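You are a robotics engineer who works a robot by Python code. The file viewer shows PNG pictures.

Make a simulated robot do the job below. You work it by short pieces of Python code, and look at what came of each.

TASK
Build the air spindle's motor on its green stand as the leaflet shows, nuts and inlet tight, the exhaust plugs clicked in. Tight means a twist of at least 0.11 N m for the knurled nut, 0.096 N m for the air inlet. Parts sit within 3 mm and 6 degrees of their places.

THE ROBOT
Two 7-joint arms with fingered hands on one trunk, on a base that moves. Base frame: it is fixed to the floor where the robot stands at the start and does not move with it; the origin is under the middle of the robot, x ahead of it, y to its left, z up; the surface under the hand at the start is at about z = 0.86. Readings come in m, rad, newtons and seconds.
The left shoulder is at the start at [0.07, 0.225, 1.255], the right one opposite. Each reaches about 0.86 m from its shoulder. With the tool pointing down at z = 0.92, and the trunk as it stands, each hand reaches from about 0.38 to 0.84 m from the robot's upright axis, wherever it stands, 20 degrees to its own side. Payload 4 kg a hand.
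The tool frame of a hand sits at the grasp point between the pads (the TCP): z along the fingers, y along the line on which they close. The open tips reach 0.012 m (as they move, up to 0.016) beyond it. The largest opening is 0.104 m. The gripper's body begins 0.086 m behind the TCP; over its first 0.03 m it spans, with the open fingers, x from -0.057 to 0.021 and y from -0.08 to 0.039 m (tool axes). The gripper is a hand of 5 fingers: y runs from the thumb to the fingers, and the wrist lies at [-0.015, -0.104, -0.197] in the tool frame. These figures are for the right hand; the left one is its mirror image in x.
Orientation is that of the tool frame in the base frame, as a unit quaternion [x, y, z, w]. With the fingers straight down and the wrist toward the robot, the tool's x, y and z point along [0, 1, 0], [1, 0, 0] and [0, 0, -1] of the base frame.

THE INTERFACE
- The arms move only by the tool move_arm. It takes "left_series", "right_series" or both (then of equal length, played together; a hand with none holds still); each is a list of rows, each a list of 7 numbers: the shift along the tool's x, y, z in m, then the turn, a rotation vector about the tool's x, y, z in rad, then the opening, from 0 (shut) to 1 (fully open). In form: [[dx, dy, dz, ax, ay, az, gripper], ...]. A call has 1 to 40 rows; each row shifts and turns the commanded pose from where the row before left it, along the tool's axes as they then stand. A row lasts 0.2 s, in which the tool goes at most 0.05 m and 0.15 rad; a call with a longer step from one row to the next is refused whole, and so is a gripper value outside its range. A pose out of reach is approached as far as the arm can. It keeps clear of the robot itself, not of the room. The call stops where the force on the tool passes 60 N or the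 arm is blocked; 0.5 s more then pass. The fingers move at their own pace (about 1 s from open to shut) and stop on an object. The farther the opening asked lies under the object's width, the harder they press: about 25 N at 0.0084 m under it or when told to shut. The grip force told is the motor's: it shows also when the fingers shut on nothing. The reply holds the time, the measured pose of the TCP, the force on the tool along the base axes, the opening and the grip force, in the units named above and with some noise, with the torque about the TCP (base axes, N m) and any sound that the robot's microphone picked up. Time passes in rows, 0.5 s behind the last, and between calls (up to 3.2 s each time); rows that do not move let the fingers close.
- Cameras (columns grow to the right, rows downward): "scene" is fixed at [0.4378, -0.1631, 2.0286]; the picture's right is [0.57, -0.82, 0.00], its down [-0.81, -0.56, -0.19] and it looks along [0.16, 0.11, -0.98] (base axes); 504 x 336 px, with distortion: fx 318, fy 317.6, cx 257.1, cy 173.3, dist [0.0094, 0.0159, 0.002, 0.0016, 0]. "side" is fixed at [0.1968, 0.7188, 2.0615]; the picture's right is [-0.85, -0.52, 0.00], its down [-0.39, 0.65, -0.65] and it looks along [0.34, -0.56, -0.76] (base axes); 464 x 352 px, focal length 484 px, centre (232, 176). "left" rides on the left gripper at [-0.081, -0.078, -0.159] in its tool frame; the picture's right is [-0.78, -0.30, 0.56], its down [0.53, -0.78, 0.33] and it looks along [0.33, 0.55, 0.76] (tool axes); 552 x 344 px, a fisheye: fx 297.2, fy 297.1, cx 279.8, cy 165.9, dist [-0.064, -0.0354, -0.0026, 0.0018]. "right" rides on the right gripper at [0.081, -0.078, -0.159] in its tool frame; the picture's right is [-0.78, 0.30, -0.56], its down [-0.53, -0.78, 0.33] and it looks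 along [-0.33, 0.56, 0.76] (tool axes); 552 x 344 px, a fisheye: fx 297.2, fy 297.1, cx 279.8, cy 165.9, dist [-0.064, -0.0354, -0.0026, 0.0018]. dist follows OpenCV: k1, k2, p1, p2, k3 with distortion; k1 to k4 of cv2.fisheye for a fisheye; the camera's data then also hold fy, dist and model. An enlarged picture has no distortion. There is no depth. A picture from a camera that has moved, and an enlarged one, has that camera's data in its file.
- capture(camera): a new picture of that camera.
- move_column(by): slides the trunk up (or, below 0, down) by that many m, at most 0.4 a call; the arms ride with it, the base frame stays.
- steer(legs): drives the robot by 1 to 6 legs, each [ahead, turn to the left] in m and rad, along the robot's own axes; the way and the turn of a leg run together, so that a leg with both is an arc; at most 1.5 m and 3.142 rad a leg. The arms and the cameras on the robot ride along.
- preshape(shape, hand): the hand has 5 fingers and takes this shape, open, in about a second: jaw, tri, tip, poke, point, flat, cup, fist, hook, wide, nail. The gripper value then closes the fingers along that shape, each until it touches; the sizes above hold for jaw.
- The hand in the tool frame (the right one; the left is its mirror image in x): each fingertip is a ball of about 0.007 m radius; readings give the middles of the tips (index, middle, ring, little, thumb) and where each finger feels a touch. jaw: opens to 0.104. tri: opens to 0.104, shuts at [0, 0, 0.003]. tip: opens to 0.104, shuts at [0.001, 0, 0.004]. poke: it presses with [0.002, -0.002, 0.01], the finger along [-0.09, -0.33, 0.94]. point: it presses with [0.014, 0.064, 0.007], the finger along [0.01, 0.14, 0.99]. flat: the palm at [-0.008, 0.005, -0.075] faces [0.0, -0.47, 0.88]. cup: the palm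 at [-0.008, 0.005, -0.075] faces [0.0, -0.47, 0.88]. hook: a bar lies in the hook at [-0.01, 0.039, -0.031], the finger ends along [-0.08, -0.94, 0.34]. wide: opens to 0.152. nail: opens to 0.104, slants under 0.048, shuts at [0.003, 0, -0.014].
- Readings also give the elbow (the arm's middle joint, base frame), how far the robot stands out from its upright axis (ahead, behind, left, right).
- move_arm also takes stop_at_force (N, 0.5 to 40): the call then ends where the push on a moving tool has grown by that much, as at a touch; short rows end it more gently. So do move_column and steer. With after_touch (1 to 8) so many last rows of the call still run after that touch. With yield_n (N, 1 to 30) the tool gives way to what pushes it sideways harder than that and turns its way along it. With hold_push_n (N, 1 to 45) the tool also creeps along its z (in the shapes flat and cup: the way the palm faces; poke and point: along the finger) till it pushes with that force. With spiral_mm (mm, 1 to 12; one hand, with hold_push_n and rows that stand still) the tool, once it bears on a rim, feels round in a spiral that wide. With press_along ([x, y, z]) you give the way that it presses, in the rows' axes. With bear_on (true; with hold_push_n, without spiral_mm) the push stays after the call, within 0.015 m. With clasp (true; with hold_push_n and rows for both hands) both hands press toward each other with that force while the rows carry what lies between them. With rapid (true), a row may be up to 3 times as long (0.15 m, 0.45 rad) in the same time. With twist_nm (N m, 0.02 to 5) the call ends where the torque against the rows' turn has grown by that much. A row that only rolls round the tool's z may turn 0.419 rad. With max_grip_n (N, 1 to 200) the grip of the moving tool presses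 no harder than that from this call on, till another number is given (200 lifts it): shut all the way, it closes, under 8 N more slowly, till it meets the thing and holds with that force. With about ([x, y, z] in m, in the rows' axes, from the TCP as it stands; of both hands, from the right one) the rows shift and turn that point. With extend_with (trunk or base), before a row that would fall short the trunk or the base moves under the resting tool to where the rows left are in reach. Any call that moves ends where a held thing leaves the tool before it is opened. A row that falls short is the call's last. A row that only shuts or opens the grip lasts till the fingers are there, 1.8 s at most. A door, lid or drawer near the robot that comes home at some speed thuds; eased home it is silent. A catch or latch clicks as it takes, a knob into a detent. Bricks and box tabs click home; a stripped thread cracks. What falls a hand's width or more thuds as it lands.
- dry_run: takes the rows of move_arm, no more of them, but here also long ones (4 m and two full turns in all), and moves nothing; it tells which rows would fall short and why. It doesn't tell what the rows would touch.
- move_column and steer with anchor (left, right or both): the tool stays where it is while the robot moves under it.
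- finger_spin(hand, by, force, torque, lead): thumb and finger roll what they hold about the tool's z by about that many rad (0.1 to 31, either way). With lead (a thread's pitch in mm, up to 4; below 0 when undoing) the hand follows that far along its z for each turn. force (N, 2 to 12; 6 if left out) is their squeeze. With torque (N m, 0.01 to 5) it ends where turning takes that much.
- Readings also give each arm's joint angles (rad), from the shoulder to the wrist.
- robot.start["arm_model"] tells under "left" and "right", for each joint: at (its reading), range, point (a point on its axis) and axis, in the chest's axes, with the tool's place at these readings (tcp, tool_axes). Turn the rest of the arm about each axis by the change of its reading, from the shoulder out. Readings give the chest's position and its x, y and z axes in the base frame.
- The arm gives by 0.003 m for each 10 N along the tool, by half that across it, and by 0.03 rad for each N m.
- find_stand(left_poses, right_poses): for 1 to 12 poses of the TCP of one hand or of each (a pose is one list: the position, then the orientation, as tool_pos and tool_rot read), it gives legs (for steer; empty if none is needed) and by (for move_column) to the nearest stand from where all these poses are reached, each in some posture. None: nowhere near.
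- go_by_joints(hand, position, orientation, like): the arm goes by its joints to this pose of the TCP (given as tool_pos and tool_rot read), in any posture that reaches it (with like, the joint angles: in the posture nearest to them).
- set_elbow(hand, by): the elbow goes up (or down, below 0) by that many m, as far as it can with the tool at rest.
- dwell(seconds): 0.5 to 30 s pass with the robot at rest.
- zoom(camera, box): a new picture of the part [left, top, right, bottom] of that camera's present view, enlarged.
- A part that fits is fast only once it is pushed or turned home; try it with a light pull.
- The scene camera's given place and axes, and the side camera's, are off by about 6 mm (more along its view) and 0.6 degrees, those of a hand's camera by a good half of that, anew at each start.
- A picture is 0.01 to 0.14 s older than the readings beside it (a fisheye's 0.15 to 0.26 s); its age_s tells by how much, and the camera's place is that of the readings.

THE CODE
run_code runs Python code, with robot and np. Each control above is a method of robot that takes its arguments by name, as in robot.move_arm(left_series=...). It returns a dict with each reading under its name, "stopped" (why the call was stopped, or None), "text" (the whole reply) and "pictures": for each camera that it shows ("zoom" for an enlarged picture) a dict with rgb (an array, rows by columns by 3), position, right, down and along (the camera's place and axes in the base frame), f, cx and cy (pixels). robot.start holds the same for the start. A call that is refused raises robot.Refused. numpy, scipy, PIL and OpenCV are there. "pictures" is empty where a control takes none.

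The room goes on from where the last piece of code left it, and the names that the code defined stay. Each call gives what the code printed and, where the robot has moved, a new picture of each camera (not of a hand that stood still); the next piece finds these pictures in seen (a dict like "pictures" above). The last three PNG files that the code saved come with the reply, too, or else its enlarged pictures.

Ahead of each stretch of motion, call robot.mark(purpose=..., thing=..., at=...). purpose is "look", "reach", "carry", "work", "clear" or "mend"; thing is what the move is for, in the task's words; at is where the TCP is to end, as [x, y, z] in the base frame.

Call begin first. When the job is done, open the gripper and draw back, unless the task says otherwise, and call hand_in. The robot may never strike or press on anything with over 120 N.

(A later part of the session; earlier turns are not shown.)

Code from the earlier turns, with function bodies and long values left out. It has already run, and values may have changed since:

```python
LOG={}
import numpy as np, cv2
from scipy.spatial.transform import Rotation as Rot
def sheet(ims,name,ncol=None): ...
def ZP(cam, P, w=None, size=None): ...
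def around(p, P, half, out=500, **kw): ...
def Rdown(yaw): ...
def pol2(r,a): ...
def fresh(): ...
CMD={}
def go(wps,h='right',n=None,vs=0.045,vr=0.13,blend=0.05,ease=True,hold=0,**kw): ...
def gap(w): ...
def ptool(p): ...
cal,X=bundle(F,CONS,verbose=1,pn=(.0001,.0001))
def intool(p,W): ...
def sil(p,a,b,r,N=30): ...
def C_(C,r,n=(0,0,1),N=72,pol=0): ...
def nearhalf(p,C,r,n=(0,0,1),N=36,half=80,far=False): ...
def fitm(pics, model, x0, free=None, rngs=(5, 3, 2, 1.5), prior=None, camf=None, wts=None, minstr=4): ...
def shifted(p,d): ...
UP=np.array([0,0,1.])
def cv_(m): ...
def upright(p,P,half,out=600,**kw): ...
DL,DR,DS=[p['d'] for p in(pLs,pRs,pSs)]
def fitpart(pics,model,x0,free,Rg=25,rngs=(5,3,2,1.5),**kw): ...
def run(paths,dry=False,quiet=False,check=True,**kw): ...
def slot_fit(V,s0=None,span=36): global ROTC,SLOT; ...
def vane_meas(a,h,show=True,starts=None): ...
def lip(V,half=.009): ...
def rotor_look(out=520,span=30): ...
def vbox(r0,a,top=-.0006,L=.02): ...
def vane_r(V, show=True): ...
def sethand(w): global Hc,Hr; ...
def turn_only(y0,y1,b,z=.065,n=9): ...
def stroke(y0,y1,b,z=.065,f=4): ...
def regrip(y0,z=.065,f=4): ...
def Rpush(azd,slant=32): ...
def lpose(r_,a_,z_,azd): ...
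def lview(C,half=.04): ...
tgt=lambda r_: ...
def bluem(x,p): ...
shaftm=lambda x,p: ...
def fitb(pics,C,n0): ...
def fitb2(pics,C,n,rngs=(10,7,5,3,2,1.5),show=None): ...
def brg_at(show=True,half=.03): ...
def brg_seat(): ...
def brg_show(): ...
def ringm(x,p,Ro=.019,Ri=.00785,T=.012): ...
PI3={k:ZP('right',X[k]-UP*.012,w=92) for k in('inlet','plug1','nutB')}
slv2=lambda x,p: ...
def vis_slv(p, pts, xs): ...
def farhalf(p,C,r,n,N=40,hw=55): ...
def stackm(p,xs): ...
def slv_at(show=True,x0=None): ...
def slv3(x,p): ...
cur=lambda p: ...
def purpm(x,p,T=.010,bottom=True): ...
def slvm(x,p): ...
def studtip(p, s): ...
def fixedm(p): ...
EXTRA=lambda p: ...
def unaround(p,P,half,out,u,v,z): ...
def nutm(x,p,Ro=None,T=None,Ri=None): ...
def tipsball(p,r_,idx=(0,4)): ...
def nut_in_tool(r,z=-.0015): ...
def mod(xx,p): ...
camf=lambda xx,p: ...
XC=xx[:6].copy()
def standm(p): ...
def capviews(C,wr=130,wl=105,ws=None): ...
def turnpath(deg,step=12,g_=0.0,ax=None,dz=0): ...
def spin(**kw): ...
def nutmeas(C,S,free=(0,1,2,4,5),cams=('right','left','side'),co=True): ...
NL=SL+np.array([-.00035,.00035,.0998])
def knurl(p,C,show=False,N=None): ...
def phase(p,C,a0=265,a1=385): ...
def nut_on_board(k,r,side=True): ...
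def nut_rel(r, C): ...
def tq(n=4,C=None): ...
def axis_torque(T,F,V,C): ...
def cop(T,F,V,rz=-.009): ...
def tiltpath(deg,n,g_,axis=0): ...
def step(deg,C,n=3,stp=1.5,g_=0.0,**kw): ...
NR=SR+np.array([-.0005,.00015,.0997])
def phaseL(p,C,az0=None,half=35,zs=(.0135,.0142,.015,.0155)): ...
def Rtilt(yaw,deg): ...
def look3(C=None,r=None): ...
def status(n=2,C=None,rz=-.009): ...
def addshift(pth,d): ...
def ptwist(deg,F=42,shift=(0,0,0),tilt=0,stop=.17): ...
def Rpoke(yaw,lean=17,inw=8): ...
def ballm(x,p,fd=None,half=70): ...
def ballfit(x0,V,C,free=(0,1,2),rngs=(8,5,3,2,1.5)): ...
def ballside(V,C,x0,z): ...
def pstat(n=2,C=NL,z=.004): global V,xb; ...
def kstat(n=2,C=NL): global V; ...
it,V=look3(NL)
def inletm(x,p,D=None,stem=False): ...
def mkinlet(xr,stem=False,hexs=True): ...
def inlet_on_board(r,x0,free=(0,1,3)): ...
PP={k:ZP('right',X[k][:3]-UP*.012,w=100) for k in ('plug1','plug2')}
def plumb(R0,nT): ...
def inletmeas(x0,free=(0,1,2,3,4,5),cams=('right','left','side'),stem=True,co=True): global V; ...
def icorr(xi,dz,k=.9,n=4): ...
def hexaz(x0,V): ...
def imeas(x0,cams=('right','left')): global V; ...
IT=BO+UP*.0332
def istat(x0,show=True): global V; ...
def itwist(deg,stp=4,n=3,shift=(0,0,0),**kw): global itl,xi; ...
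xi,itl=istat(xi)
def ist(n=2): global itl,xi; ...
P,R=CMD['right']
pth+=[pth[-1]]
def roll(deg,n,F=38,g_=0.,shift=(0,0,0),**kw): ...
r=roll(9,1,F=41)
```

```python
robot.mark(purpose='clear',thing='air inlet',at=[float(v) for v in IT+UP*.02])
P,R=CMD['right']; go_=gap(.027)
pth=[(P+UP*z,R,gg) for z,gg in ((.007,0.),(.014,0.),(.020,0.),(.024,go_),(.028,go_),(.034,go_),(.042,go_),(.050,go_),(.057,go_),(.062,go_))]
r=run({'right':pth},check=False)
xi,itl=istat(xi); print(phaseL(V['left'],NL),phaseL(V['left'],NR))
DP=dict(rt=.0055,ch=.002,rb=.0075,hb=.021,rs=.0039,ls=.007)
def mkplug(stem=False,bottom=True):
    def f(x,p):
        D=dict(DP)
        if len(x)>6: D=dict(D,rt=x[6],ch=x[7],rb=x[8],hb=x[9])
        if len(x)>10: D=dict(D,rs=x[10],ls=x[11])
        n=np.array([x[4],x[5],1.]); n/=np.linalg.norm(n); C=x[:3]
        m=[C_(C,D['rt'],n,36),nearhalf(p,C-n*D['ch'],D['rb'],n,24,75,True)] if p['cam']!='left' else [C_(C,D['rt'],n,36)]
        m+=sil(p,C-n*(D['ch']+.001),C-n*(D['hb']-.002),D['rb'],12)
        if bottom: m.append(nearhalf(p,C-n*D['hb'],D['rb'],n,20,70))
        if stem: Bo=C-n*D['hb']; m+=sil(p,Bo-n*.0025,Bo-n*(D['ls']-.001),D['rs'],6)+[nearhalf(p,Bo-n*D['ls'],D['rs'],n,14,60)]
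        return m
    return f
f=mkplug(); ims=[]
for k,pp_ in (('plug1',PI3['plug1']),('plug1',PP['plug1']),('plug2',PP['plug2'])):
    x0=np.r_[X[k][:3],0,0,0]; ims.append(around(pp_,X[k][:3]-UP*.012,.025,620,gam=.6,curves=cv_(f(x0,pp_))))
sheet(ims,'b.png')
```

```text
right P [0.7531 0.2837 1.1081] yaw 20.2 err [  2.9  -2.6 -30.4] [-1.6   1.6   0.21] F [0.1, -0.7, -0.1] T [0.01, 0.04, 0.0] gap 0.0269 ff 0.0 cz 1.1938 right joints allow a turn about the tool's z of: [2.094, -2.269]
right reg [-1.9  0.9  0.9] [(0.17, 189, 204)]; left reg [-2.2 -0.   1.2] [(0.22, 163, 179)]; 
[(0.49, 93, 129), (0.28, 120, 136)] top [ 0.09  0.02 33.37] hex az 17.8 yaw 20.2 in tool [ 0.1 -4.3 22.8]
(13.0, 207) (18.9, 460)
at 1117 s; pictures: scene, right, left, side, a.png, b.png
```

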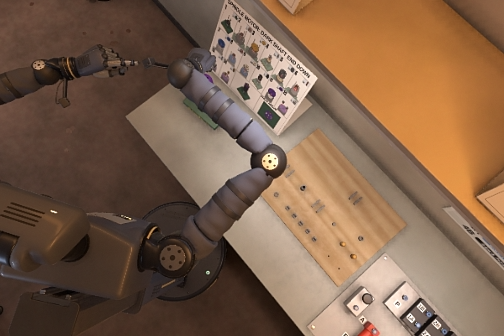

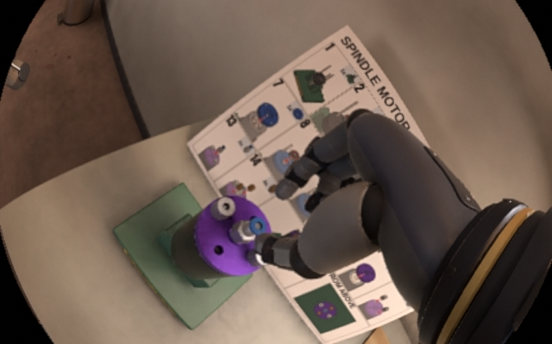

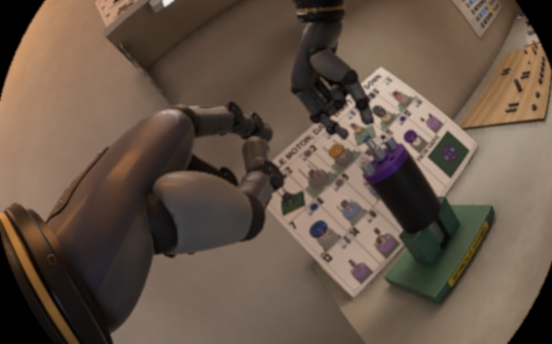

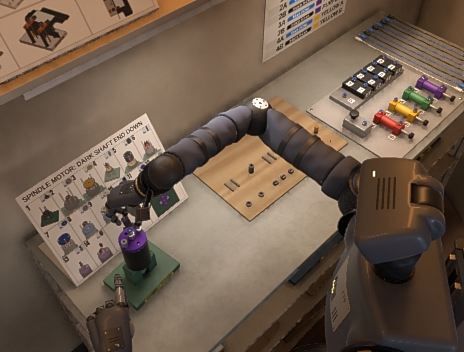

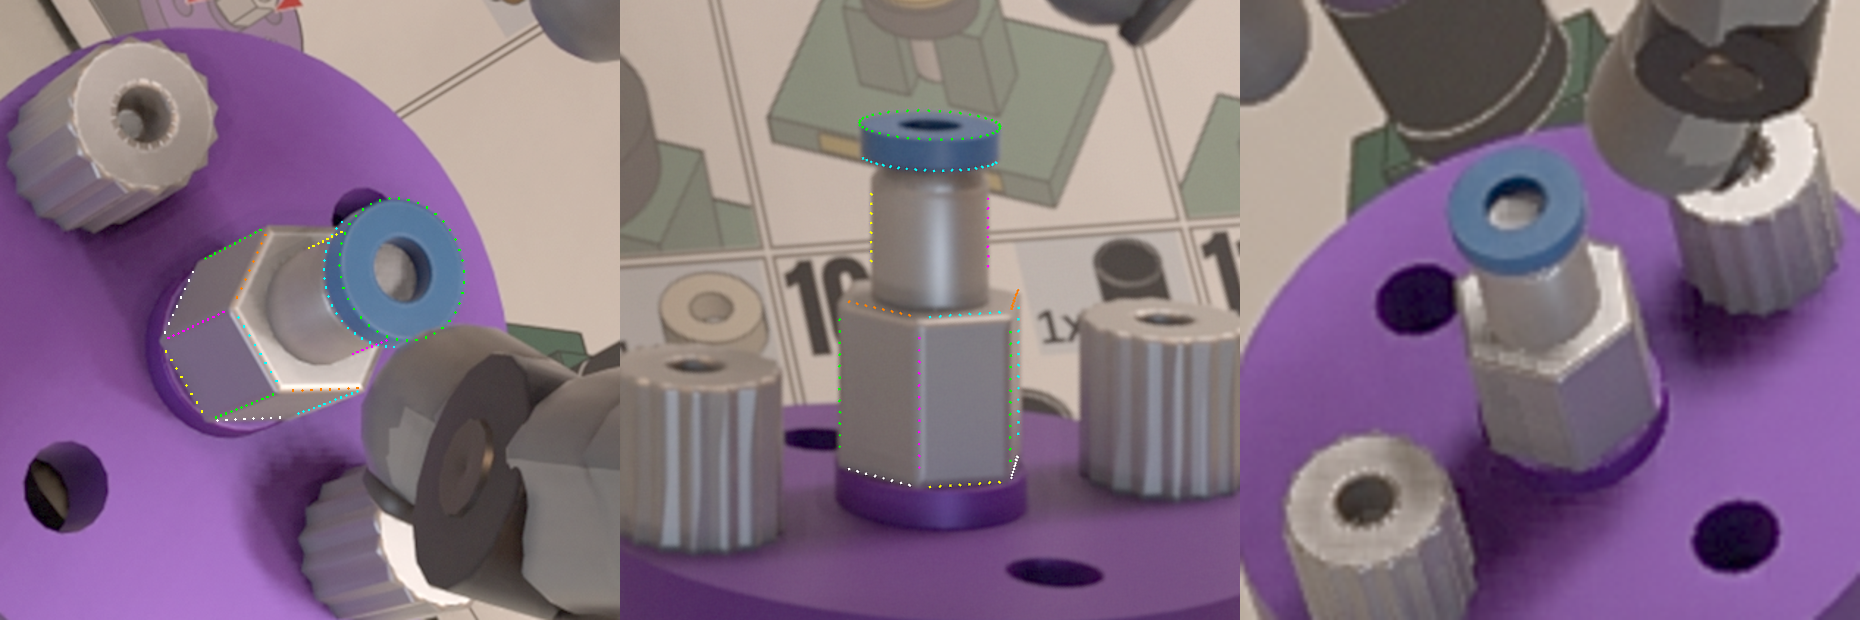

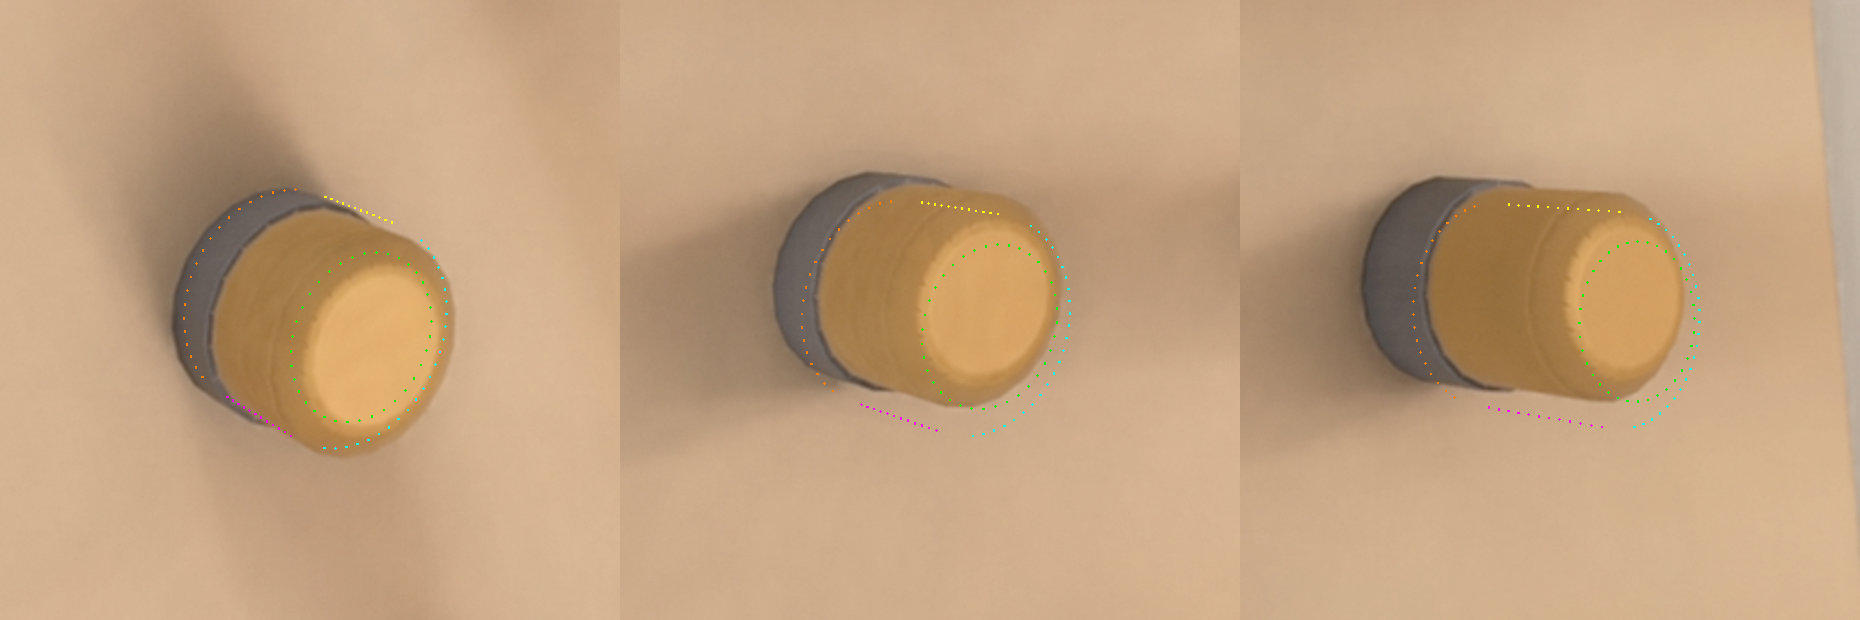

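```python
ims=[]; DP.update(rt=.0051,rb=.0072,hb=.019)
for k,pp_ in (('plug1',PI3['plug1']),('plug1',PP['plug1']),('plug2',PP['plug2'])):
    x0=np.r_[X[k][:3],0,0,0]
    x,q=fitpart([pp_],f,x0,(0,1),Rg=35)
    x,q=fitm([pp_],f,np.r_[x,DP['rt'],DP['ch'],DP['rb'],DP['hb']],free=(0,1,6,7,8,9),rngs=(5,3,2,1.5)); print(k,q,x[:3],np.round(x[6:]*1e3,2))
    ims.append(around(pp_,X[k][:3]-UP*.012,.025,620,gam=.6,curves=cv_(f(x,pp_))))
    if pp_ is not PI3['plug1']: LOG[k]=x[:6].copy()
sheet(ims,'b.png')
```

```text
plug1 [(0.16, 84, 91)] [ 0.5934 -0.4211  0.8995] [ 5.3   1.86  7.34 16.41]
plug1 [(0.16, 84, 92)] [ 0.5952 -0.4198  0.8995] [ 5.29  1.82  7.29 16.23]
plug2 [(0.12, 90, 95)] [ 0.5809 -0.4724  0.8995] [ 5.65  2.57  7.32 17.26]
at 1117 s; pictures: b.png
```

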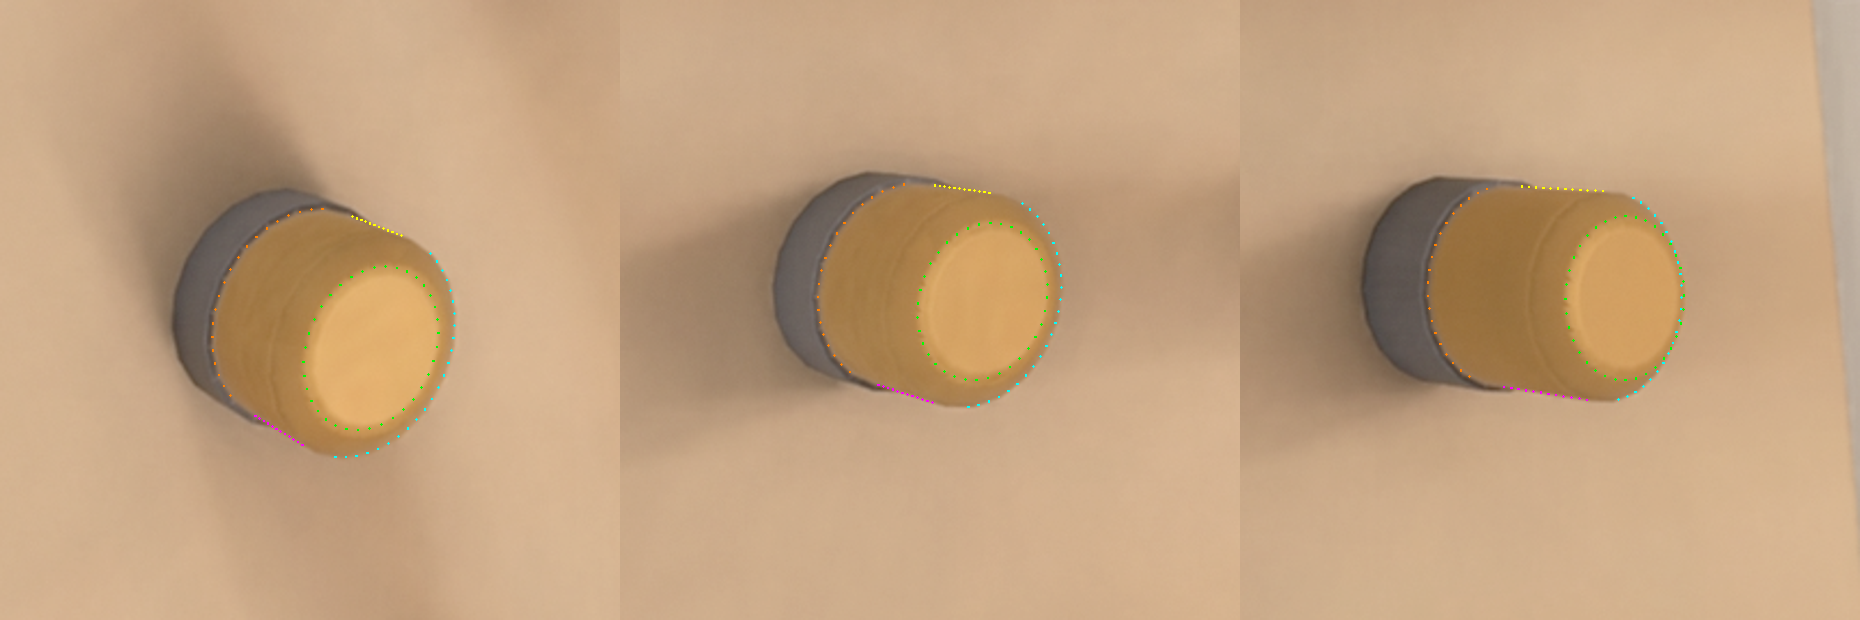

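```python
DP.update(rt=.00535,ch=.002,rb=.0073,hb=.0167)
fresh(); ps1=shifted(ZP('side',X['plug1'][:3]-UP*.01),DS)
for k in ('plug1','plug2'):
    x,q=fitpart([PP[k],shifted(ZP('side',X[k][:3]-UP*.01),DS)],f,LOG[k],(0,1,2)); print(k,q,x[:3]); LOG[k+'t']=x
xp=LOG['plug1t']
Pn,Rn=ptool(V['right']); CMD['right']=(Pn,Rn)
WP=np.array([.0007,-.0006,-.004])
Rk=Rdown(-40); Pk=xp[:3]-Rk@np.array([WP[0],WP[1],.022]); go_=gap(.027)
robot.mark(purpose='reach',thing='exhaust plug',at=[float(v) for v in xp[:3]-Rk@WP])
r=go([(Pn+np.array([-.01,-.05,.012]),Rdown(15),go_),(np.array([.70,.03,1.09]),Rdown(-5),go_),(Pk+np.array([.015,.06,.06]),Rdown(-36),go_),(Pk,Rk,go_)],hold=3)
def plug_on_board(r,x0,free=(0,1,2),co=True):
    fresh(); p=ZP('right',x0[:3]-UP*.008,w=100); f=mkplug()
    x,q=fitpart([p],f,x0,(0,1)); x2,q2=fitm([p],f,x,free=free,rngs=(3,2,1.5)); print(q,x[:3],'in tool',np.round(intool(p,x[:3])*1e3,2),'free z',np.round(intool(p,x2[:3])*1e3,2))
    ps=shifted(ZP('side',x0[:3]-UP*.008),DS)
    sheet([around(p,x[:3]-UP*.006,.03,800,gam=.6,curves=cv_(f(x2,p)+tipsball(p,r))),around(ps,x[:3]-UP*.006,.03,800,gam=.6)],'a.png'); return x,(intool(p,x[:3])+intool(p,x2[:3]))/2,p
x,it,p=plug_on_board(r,xp)
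```

```text
plug1 [(0.13, 17, 20), (0.38, 13, 18)] [ 0.5985 -0.4134  0.9212]
plug2 [(0.51, 17, 30), (0.29, 69, 76)] [ 0.5792 -0.4756  0.8961]
right P [ 0.5985 -0.4156  0.9434] yaw -40.1 err [-0.  -1.2  0.2] [-0.06 -0.41 -0.1 ] F [0.3, -0.3, -1.0] T [-0.01, 0.0, -0.02] gap 0.0271 ff 0.1 cz 1.1921 right_mean force: [-0.08, -0.09, -0.22] right joints allow a turn about the tool's z of: [2.443, -3.316]
[(0.46, 7, 9)] [ 0.5991 -0.4167  0.9212] in tool [-2.97  0.33 21.25] free z [-147031.28  126897.64  334095.86]
at 1123 s; pictures: scene, right, side, a.png
```

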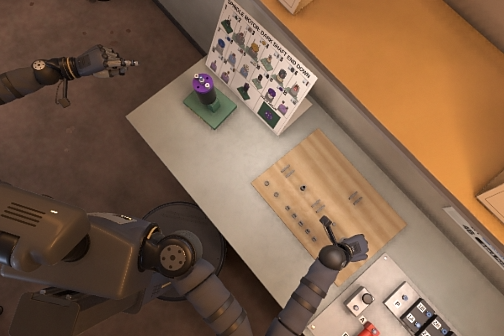

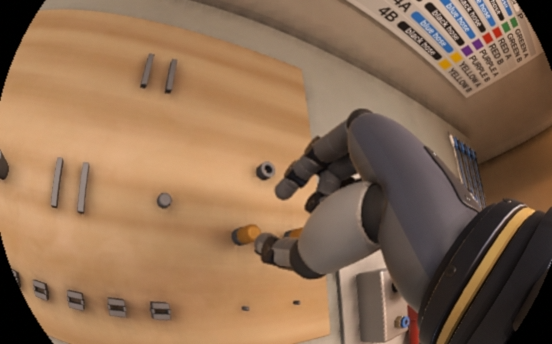

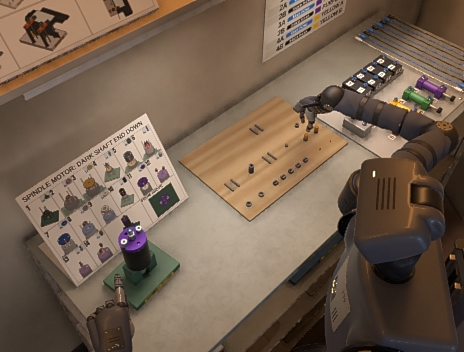

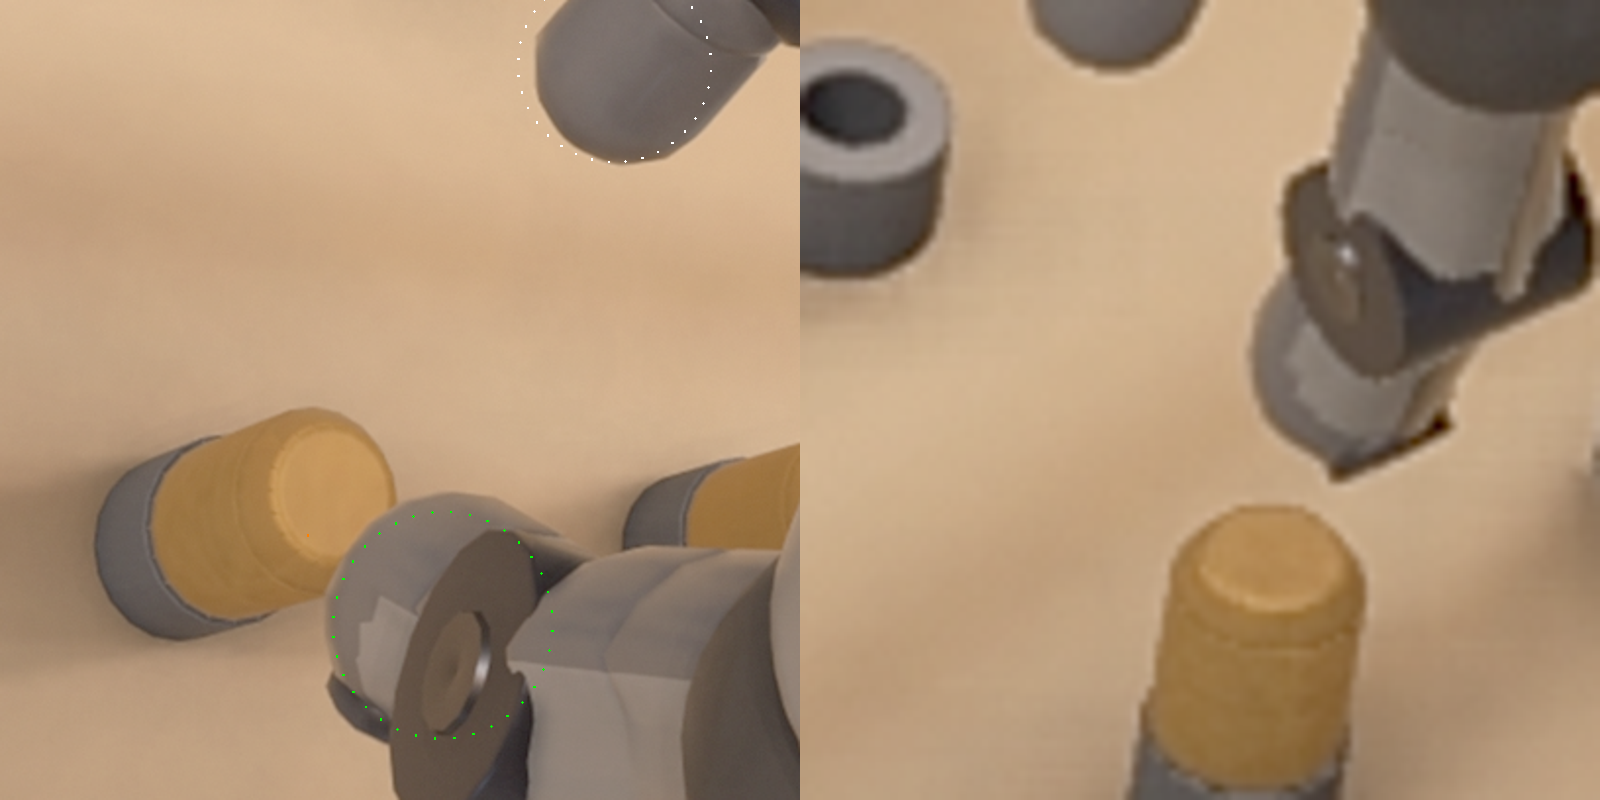

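```python
x0=np.r_[0.5935,-0.4215,0.897,0,0,0]
p=ZP('right',x0[:3]-UP*.008,w=100); ps=shifted(ZP('side',x0[:3]-UP*.008),DS)
xa,q=fitpart([p],f,x0,(0,1),Rg=20); print(q,xa[:3])
xb_,q=fitm([ps],f,x0,free=(0,1),rngs=(8,5,3,2,1.5)); print(q,xb_[:3])
x,q=fitm([p,ps],f,xa,free=(0,1,2),rngs=(8,5,3,2,1.5)); it=intool(p,x[:3]); print(q,x[:3],it*1e3)
sheet([around(p,x[:3]-UP*.006,.03,800,gam=.6,curves=cv_(f(x,p))),around(ps,x[:3]-UP*.006,.03,800,gam=.6,curves=cv_(f(x,ps)))],'a.png')
```

```text
[(0.37, 50, 65)] [ 0.5944 -0.4196  0.897 ]
[(0.29, 68, 87)] [ 0.5933 -0.4219  0.897 ]
[(0.19, 73, 80), (0.78, 13, 32)] [ 0.5942 -0.4176  0.9003] [-6.9188 -3.0074 42.0327]
at 1123 s; pictures: a.png
```

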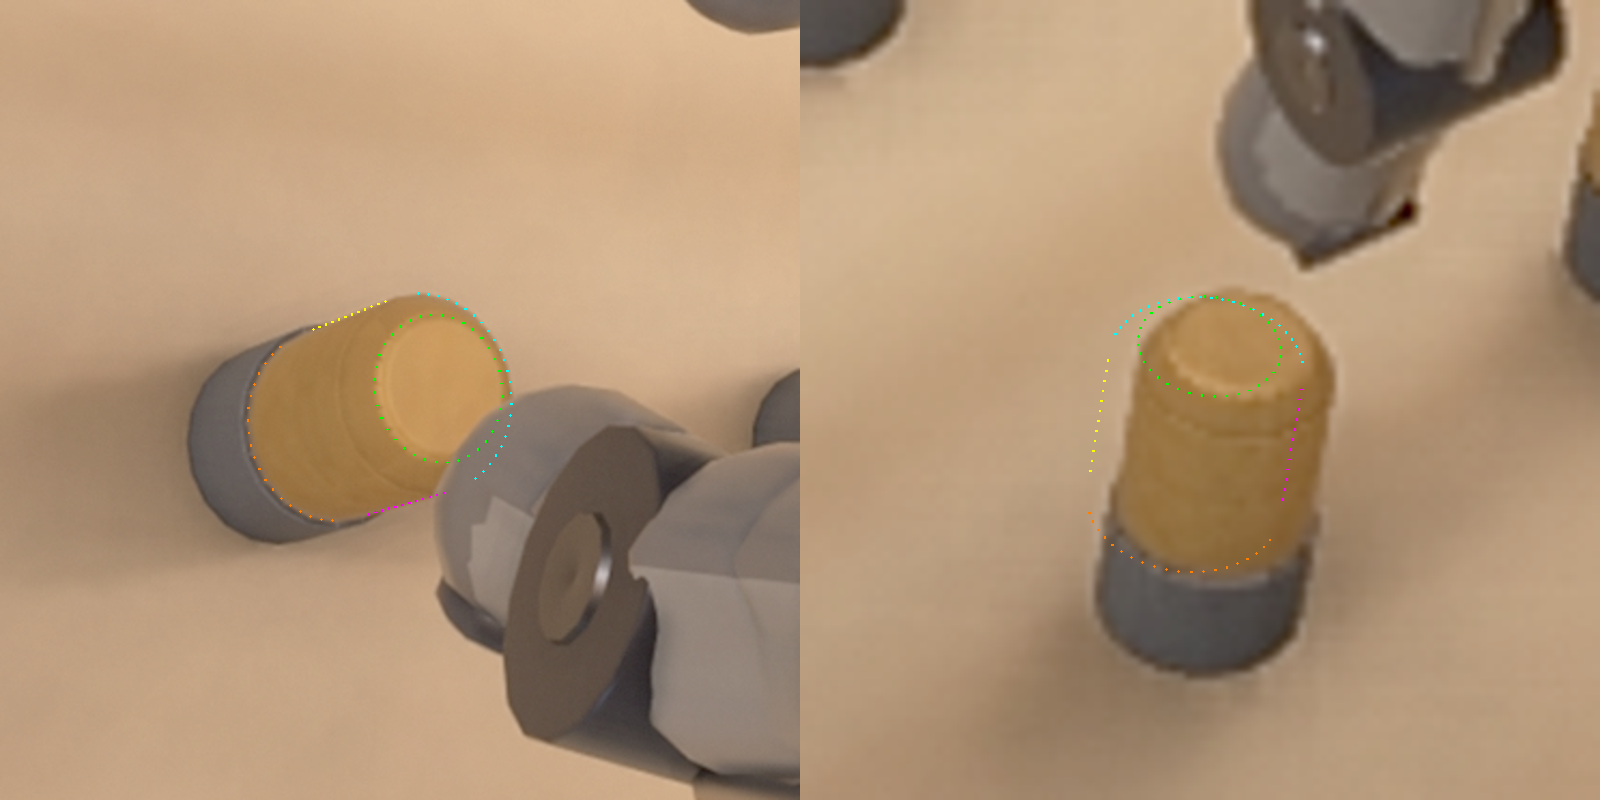

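```python
DP.update(rt=.00542,rb=.0074,hb=.0169)
x0=np.r_[xa[:2],0.8965,0,0,0]; x,q=fitm([p],f,x0,free=(0,1),rngs=(5,3,2,1.5)); it=intool(p,x[:3]); print(q,x[:3],it*1e3)
P,R=CMD['right']; d=R@(it-np.array([WP[0],WP[1],.010]))
r=go([(P+np.array([d[0],d[1],d[2]*.6]),R,go_),(P+d,R,go_)],vs=.009,blend=.008,hold=3)
def plug_on_board(r,x0):
    fresh(); p=ZP('right',x0[:3]-UP*.008,w=100); f=mkplug()
    x,q=fitpart([p],f,x0,(0,1),Rg=18); x2,q2=fitm([p],f,x,free=(0,1,2),rngs=(3,2,1.5)); print(q,x[:3],'in tool',np.round(intool(p,x[:3])*1e3,2),'free z',q2,np.round(intool(p,x2[:3])*1e3,2))
    ps=shifted(ZP('side',x0[:3]-UP*.008),DS)
    sheet([around(p,x[:3]-UP*.006,.03,800,gam=.6,curves=cv_(f(x,p)+tipsball(p,r))),around(ps,x[:3]-UP*.006,.03,800,gam=.6)],'a.png'); return x,intool(p,x[:3]),intool(p,x2[:3]),p
x,it,it2,p=plug_on_board(r,x)
```

```text
[(0.32, 73, 81)] [ 0.5943 -0.4198  0.8965] [-8.5763 -1.4815 45.8791]
right P [ 0.5935 -0.4217  0.9063] yaw -40.1 err [ 1.6 -0.8 -1. ] [-0.06 -0.41 -0.1 ] F [-0.2, 0.9, -0.2] T [0.04, 0.02, 0.0] gap 0.0271 ff 0.1 cz 1.1919 right_mean force: [0.16, 0.02, 0.22] right joints allow a turn about the tool's z of: [2.443, -3.316]
[(0.29, 88, 95)] [ 0.5937 -0.42    0.8965] in tool [ 0.4  -0.81  8.23] free z [(0.22, 88, 95)] [ 0.17 -0.58  8.74]
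at 1125 s; pictures: scene, right, side, a.png
```

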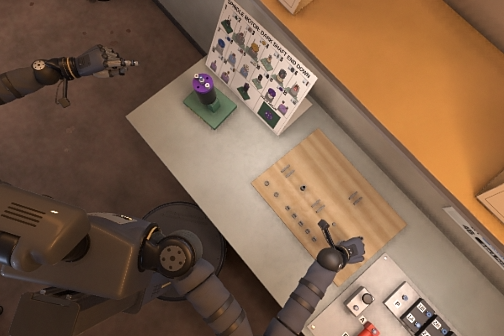

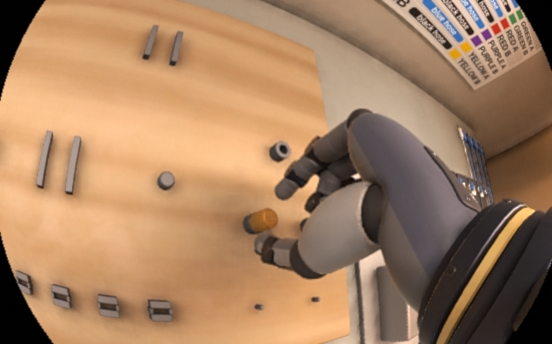

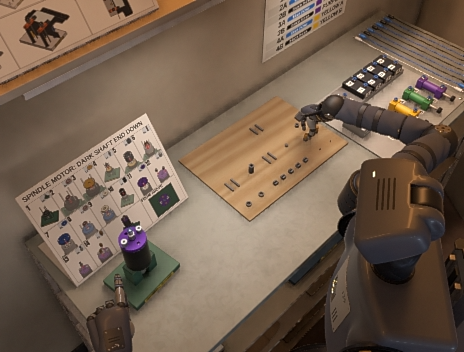

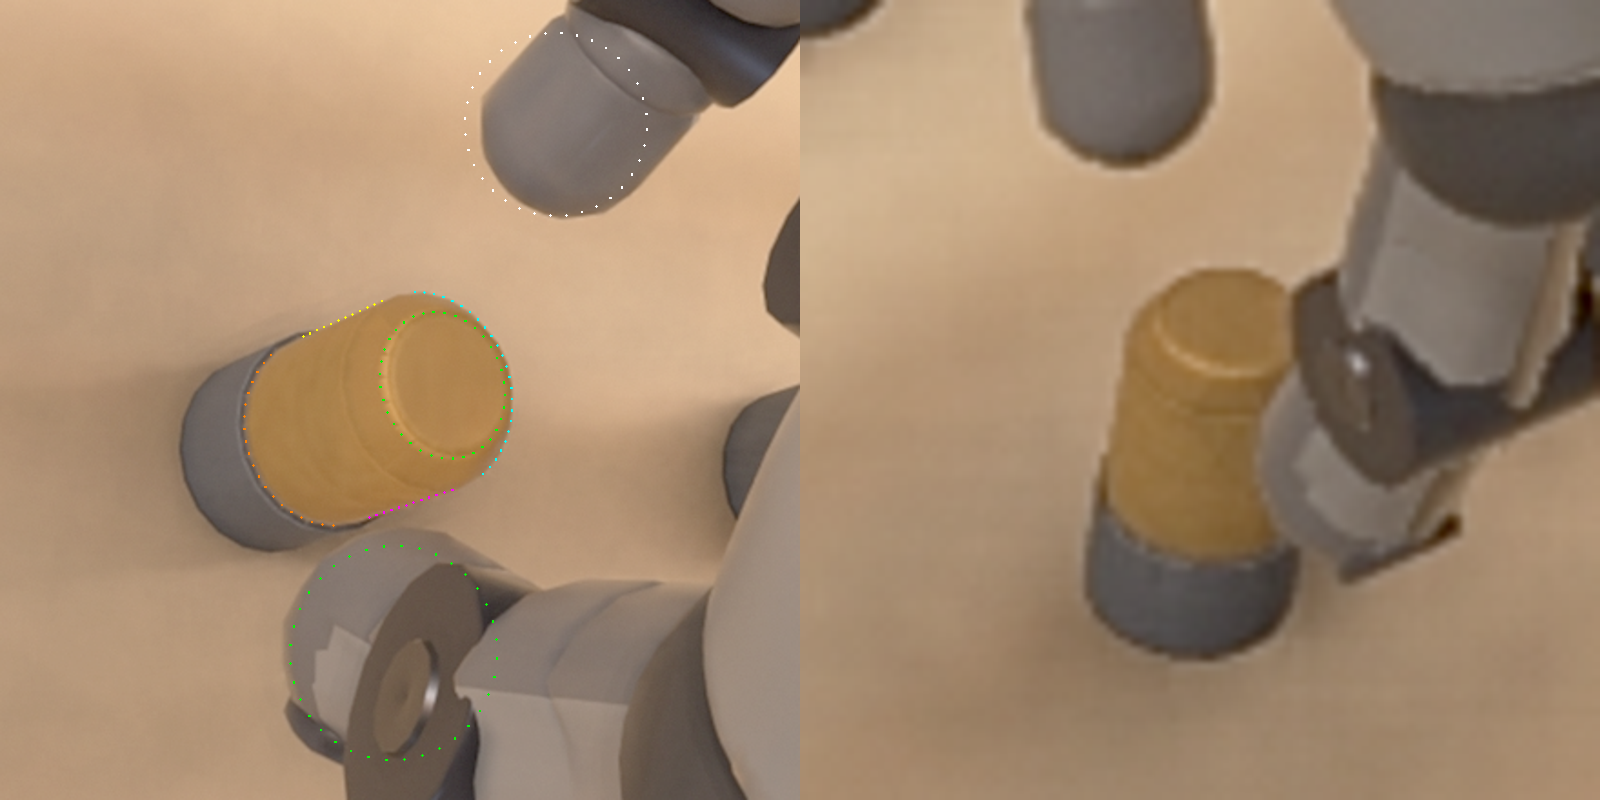

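```python
WP=np.array([.0007,-.0005,-.0027])
P,R=CMD['right']; d=R@((it+it2)/2-WP)
r=go([(P+d,R,go_)],vs=.004,hold=3)
x,it,it2,p=plug_on_board(r,x)
e=(it+it2)/2-WP; print(e*1e3)
if abs(e[0])<.0007 and abs(e[1])<.0013 and abs(e[2])<.0015:
    P,R=CMD['right']; r=run({'right':[(P,R,0.)]*4},max_grip_n=9,check=False)
    x,it,it2,p=plug_on_board(r,x); print(r['right_fingertips'][0],r['right_fingertips'][4])
```

```text
right P [ 0.5927 -0.4205  0.8958] yaw -40.1 err [ 1.2  0.6 -0.3] [-0.06 -0.41 -0.1 ] F [0.4, -0.1, -0.4] T [0.01, 0.0, 0.01] gap 0.0271 ff 0.2 cz 1.1919 right_mean force: [0.11, 0.07, 0.03] right joints allow a turn about the tool's z of: [2.443, -3.142]
[(0.3, 73, 91)] [ 0.5938 -0.4204  0.8965] in tool [ 0.5  -0.15 -2.8 ] free z [(0.2, 77, 88)] [ 0.18  0.17 -2.11]
[-0.3622  0.5092  0.2456]
right P [ 0.5929 -0.4206  0.8957] yaw -40.1 err [ 1.4  0.5 -0.4] [-0.06 -0.41 -0.1 ] F [-0.1, -0.6, 0.4] T [0.02, 0.0, -0.01] gap 0.0101 ff 8.3 cz 1.1919 right_mean force: [0.12, -0.27, 0.05] right_touch: [[0.0004, 0.0067, 0.0036], -, -, -, [0.0006, -0.0067, 0.0031]] right joints allow a turn about the tool's z of: [2.443, -3.142]
[(0.41, 52, 67)] [ 0.5934 -0.4203  0.8965] in tool [ 0.21 -0.72 -2.88] free z [(0.31, 55, 66)] [-0.25 -0.22 -1.89]
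[0.0003, 0.0108, 0.0041] [0.0002, -0.013, 0.0029]
at 1128 s; pictures: scene, right, side, a.png
```

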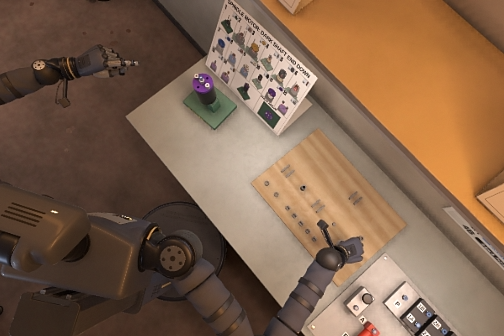

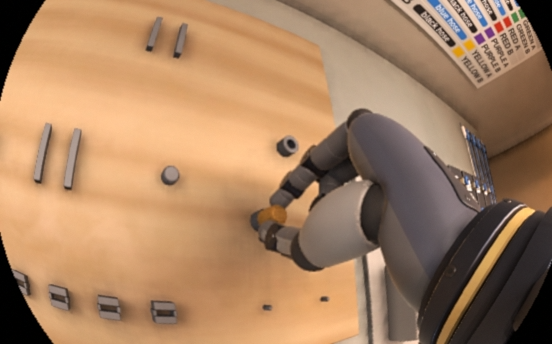

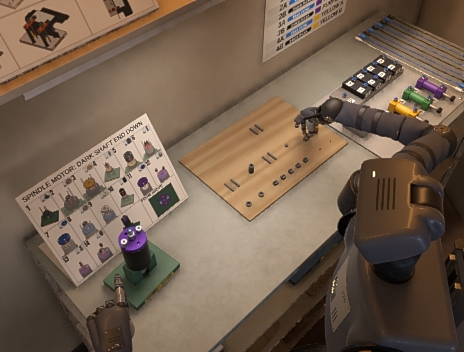

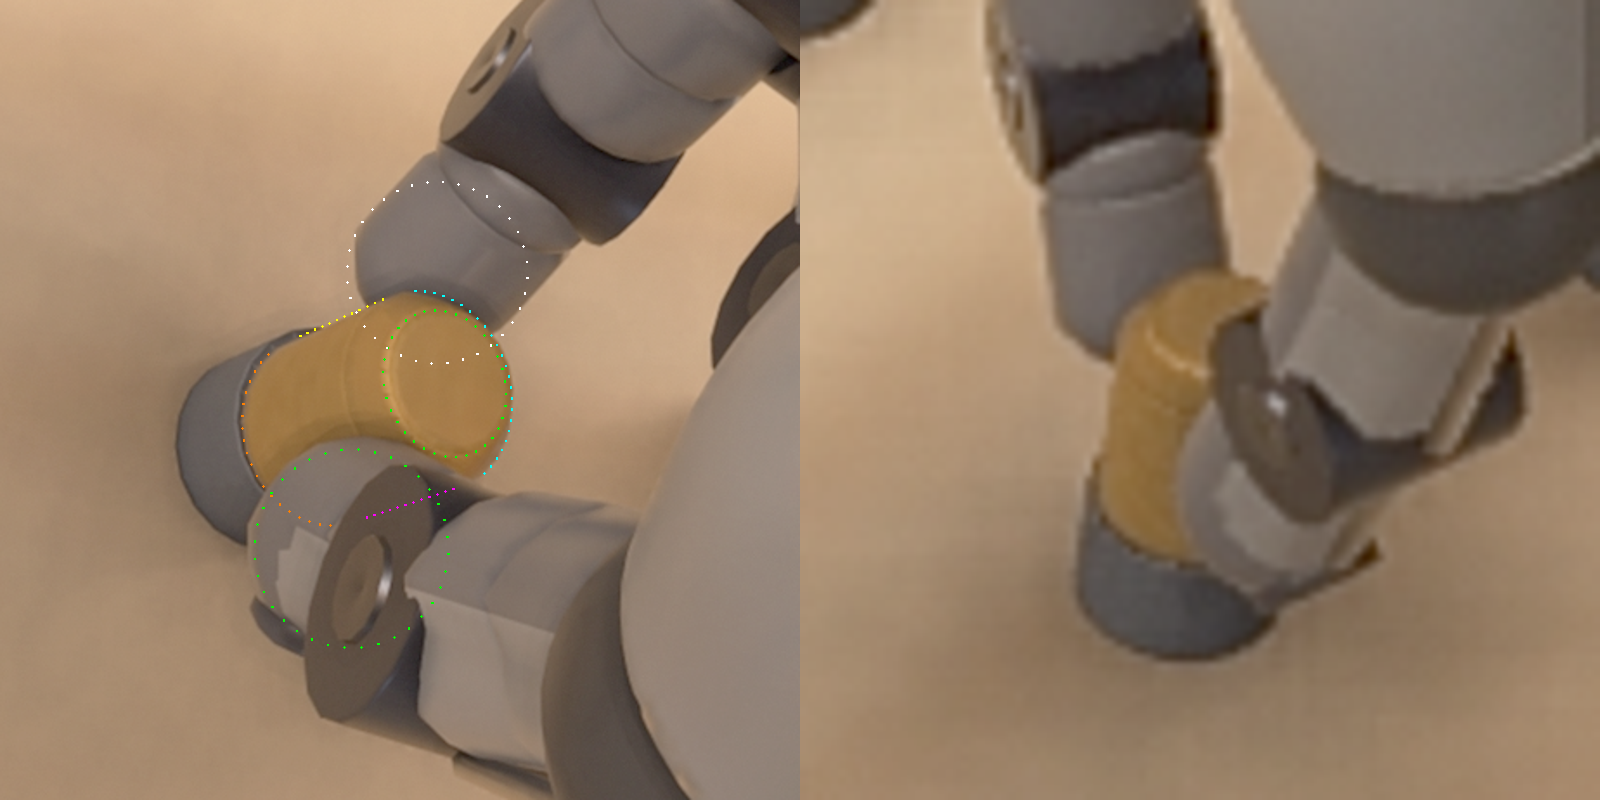

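```python
HA=XC[3]; H1=XC[:3]+pol2(.022,HA); H2=XC[:3]-pol2(.022,HA)
robot.mark(purpose='carry',thing='exhaust plug',at=[float(v) for v in H1+UP*.015])
P,R=CMD['right']
r=run({'right':[(P+UP*z,R,0.) for z in (.002,.005,.009,.014,.020,.025,.025,.025)]},check=False)
fresh(); C=x[:3]+UP*.025
p=ZP('right',C-UP*.01,w=100); ps=shifted(ZP('side',C-UP*.01),DS)
x0=np.r_[C,0,0,0]; x3,q=fitpart([p],f,x0,(0,1),Rg=18); x3,q=fitm([p],f,x3,free=(0,1,2,4,5),rngs=(4,3,2,1.5)); print(q,intool(p,x3[:3])*1e3,np.degrees(x3[3:]))
fs=mkplug(stem=True); xs,q=fitpart([ps],f,x3,(0,1),Rg=15)
sheet([around(p,C-UP*.012,.03,800,gam=.6,curves=cv_(f(x3,p))),around(ps,C-UP*.012,.03,800,gam=.6,curves=cv_(fs(xs,ps)))],'a.png'); print(r['right_fingertips'][0],r['right_fingertips'][4])
```

```text
right P [ 0.5927 -0.4204  0.9205] yaw -40.0 err [ 1.2  0.7 -0.6] [ 0.04 -0.36 -0.05] F [-0.4, -0.9, 0.0] T [-0.01, 0.02, 0.03] gap 0.0109 ff 9.0 cz 1.1932 right_mean force: [0.39, 0.12, 0.13] right_touch: [[-0.0004, 0.0066, 0.0037], -, -, -, [0.0009, -0.0075, 0.0029]] right joints allow a turn about the tool's z of: [2.443, -3.316]
[(0.25, 55, 62)] [ 0.0478 -0.6692 -2.5912] [ 0.      0.7521 -0.1553]
[0.0001, 0.0108, 0.0036] [0.0002, -0.013, 0.0029]
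at 1130 s; pictures: scene, right, side, a.png
```

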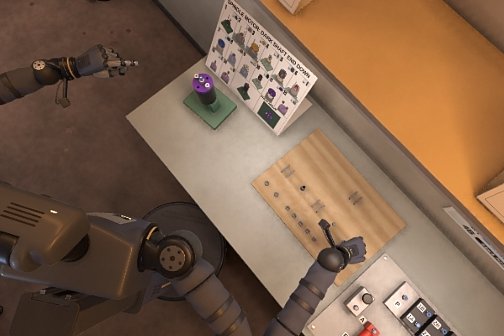

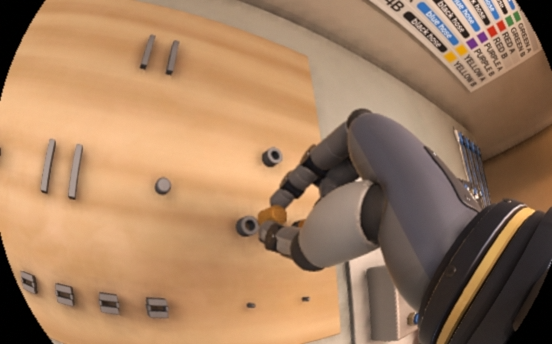

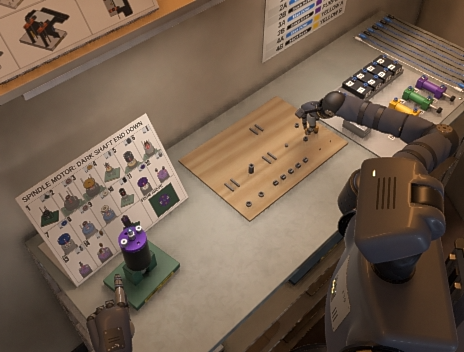

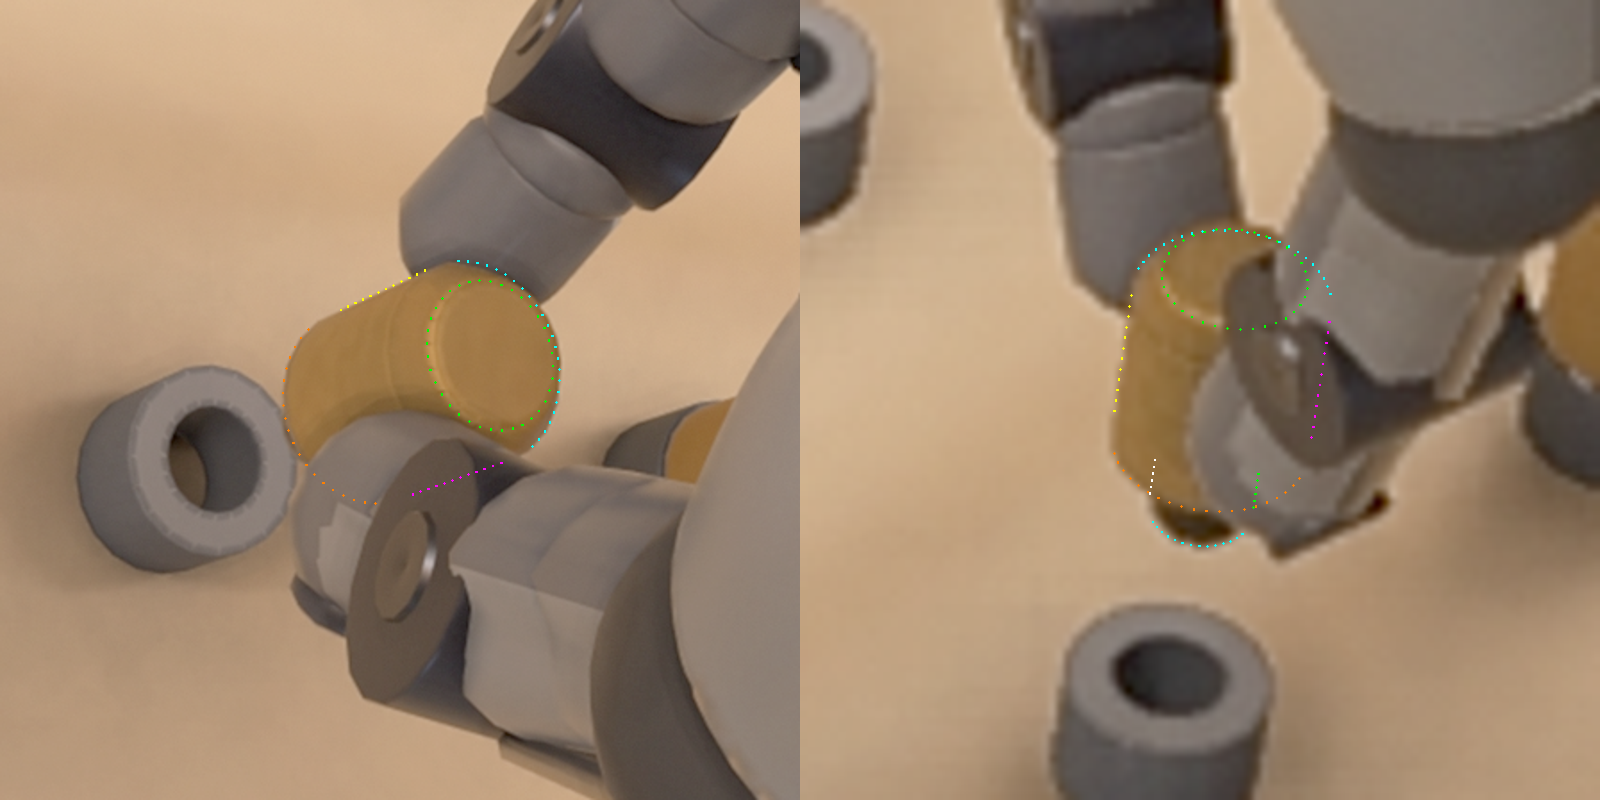

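```python
Pt_,Rt_=ptool(p); nI=np.array([x3[4],x3[5],1.]); nI/=np.linalg.norm(nI); nT=Rt_.T@nI; topT=intool(p,x3[:3]); LP=DP['hb']+DP['ls']; endT=topT-nT*LP
Rs=plumb(Rdown(78),nT); Ps=H1+pol2(.0025,HA)+UP*.007-Rs@endT
CMD['right']=(Pt_,CMD['right'][1])
r=go([(Pt_+np.array([.01,.03,.05]),Rdown(-36),0.),(np.array([.70,-.06,1.085]),Rdown(15),0.),(np.array([.762,.215,1.12]),Rs,0.),(Ps+UP*.036+pol2(.003,HA),Rs,0.),(Ps,Rs,0.)],vs=.04,blend=.025,hold=3)
def plugmeas(x0,H,free=(0,1,2,4,5),cams=('right','left','side'),stem=True,rngs=(8,6,4,3,2,1.5),Rg=22):
    global V
    Cv=x0[:3]-UP*.014; V=capviews(Cv); f=mkplug(); fs=mkplug(stem=True)
    mm=lambda x,p:(fs if (stem and p['cam']=='left') else f)(x,p)
    x,q=fitpart([V['right']],f,x0,(0,1),Rg=Rg)
    x,q=fitm([V[c] for c in cams],mm,x,free=free,rngs=rngs); n=np.array([x[4],x[5],1.]); n/=np.linalg.norm(n)
    print(q,'top',np.round((x[:3]-H)*1e3,2),'stem end',np.round((x[:3]-n*LP-H)*1e3,2),'tilt',np.round(np.degrees(x[4:6]),1),'in tool',np.round(intool(V['right'],x[:3])*1e3,1))
    hole=[C_(H,.0042,UP,30)]
    sheet([around(V['right'],Cv,.025,620,gam=.6,curves=cv_(mm(x,V['right'])+hole)),upright(V['left'],Cv,.025,620,gam=.6,curves=cv_(mm(x,V['left'])+hole)),around(V['side'],Cv,.025,620,gam=.6,curves=cv_(mm(x,V['side'])+hole))],'a.png'); return x
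def plug_hand(H):
    # the plug from its known place in the hand, with the hand camera registered on the cap
    Vv=capviews(H+UP*.015); Pn,Rn=ptool(Vv['right']); n0=Rn@nT; return np.r_[Pn+Rn@topT,0,n0[0]/n0[2],n0[1]/n0[2]]
xh=plug_hand(H1); print('by hand',(xh[:3]-H1)*1e3); xq=plugmeas(xh,H1)
```

```text
right P [0.7697 0.2806 1.0768] yaw 77.8 err [-3.5 -0.9 -0. ] [ 0.09 -0.37 -0.18] F [0.1, -0.2, 0.4] T [0.01, -0.03, 0.0] gap 0.011 ff 9.3 cz 1.1937 right_mean force: [0.21, 0.07, -0.21] right_touch: [[0.0, 0.0073, 0.0036], -, -, -, [0.0014, -0.0085, 0.0033]] right joints allow a turn about the tool's z of: [2.967, -1.222]
right reg [-1.5 -0.4 -0.6] [(0.14, 172, 184)]; left reg [-2.5 -0.   1.3] [(0.23, 154, 169)]; 
by hand [-1.8384 -0.8836 30.499 ]
right reg [-1.5 -0.4 -0.6] [(0.15, 172, 185)]; left reg [-2.4 -0.1  1.3] [(0.22, 163, 178)]; 
[(0.31, 47, 57), (0.28, 16, 20), (0.62, 32, 56)] top [-0.79 -0.24 29.59] stem end [-1.37 -0.58  5.7 ] tilt [1.4 0.8] in tool [-0.8  0.2 -1.7]
at 1136 s; pictures: scene, right, side, a.png
```

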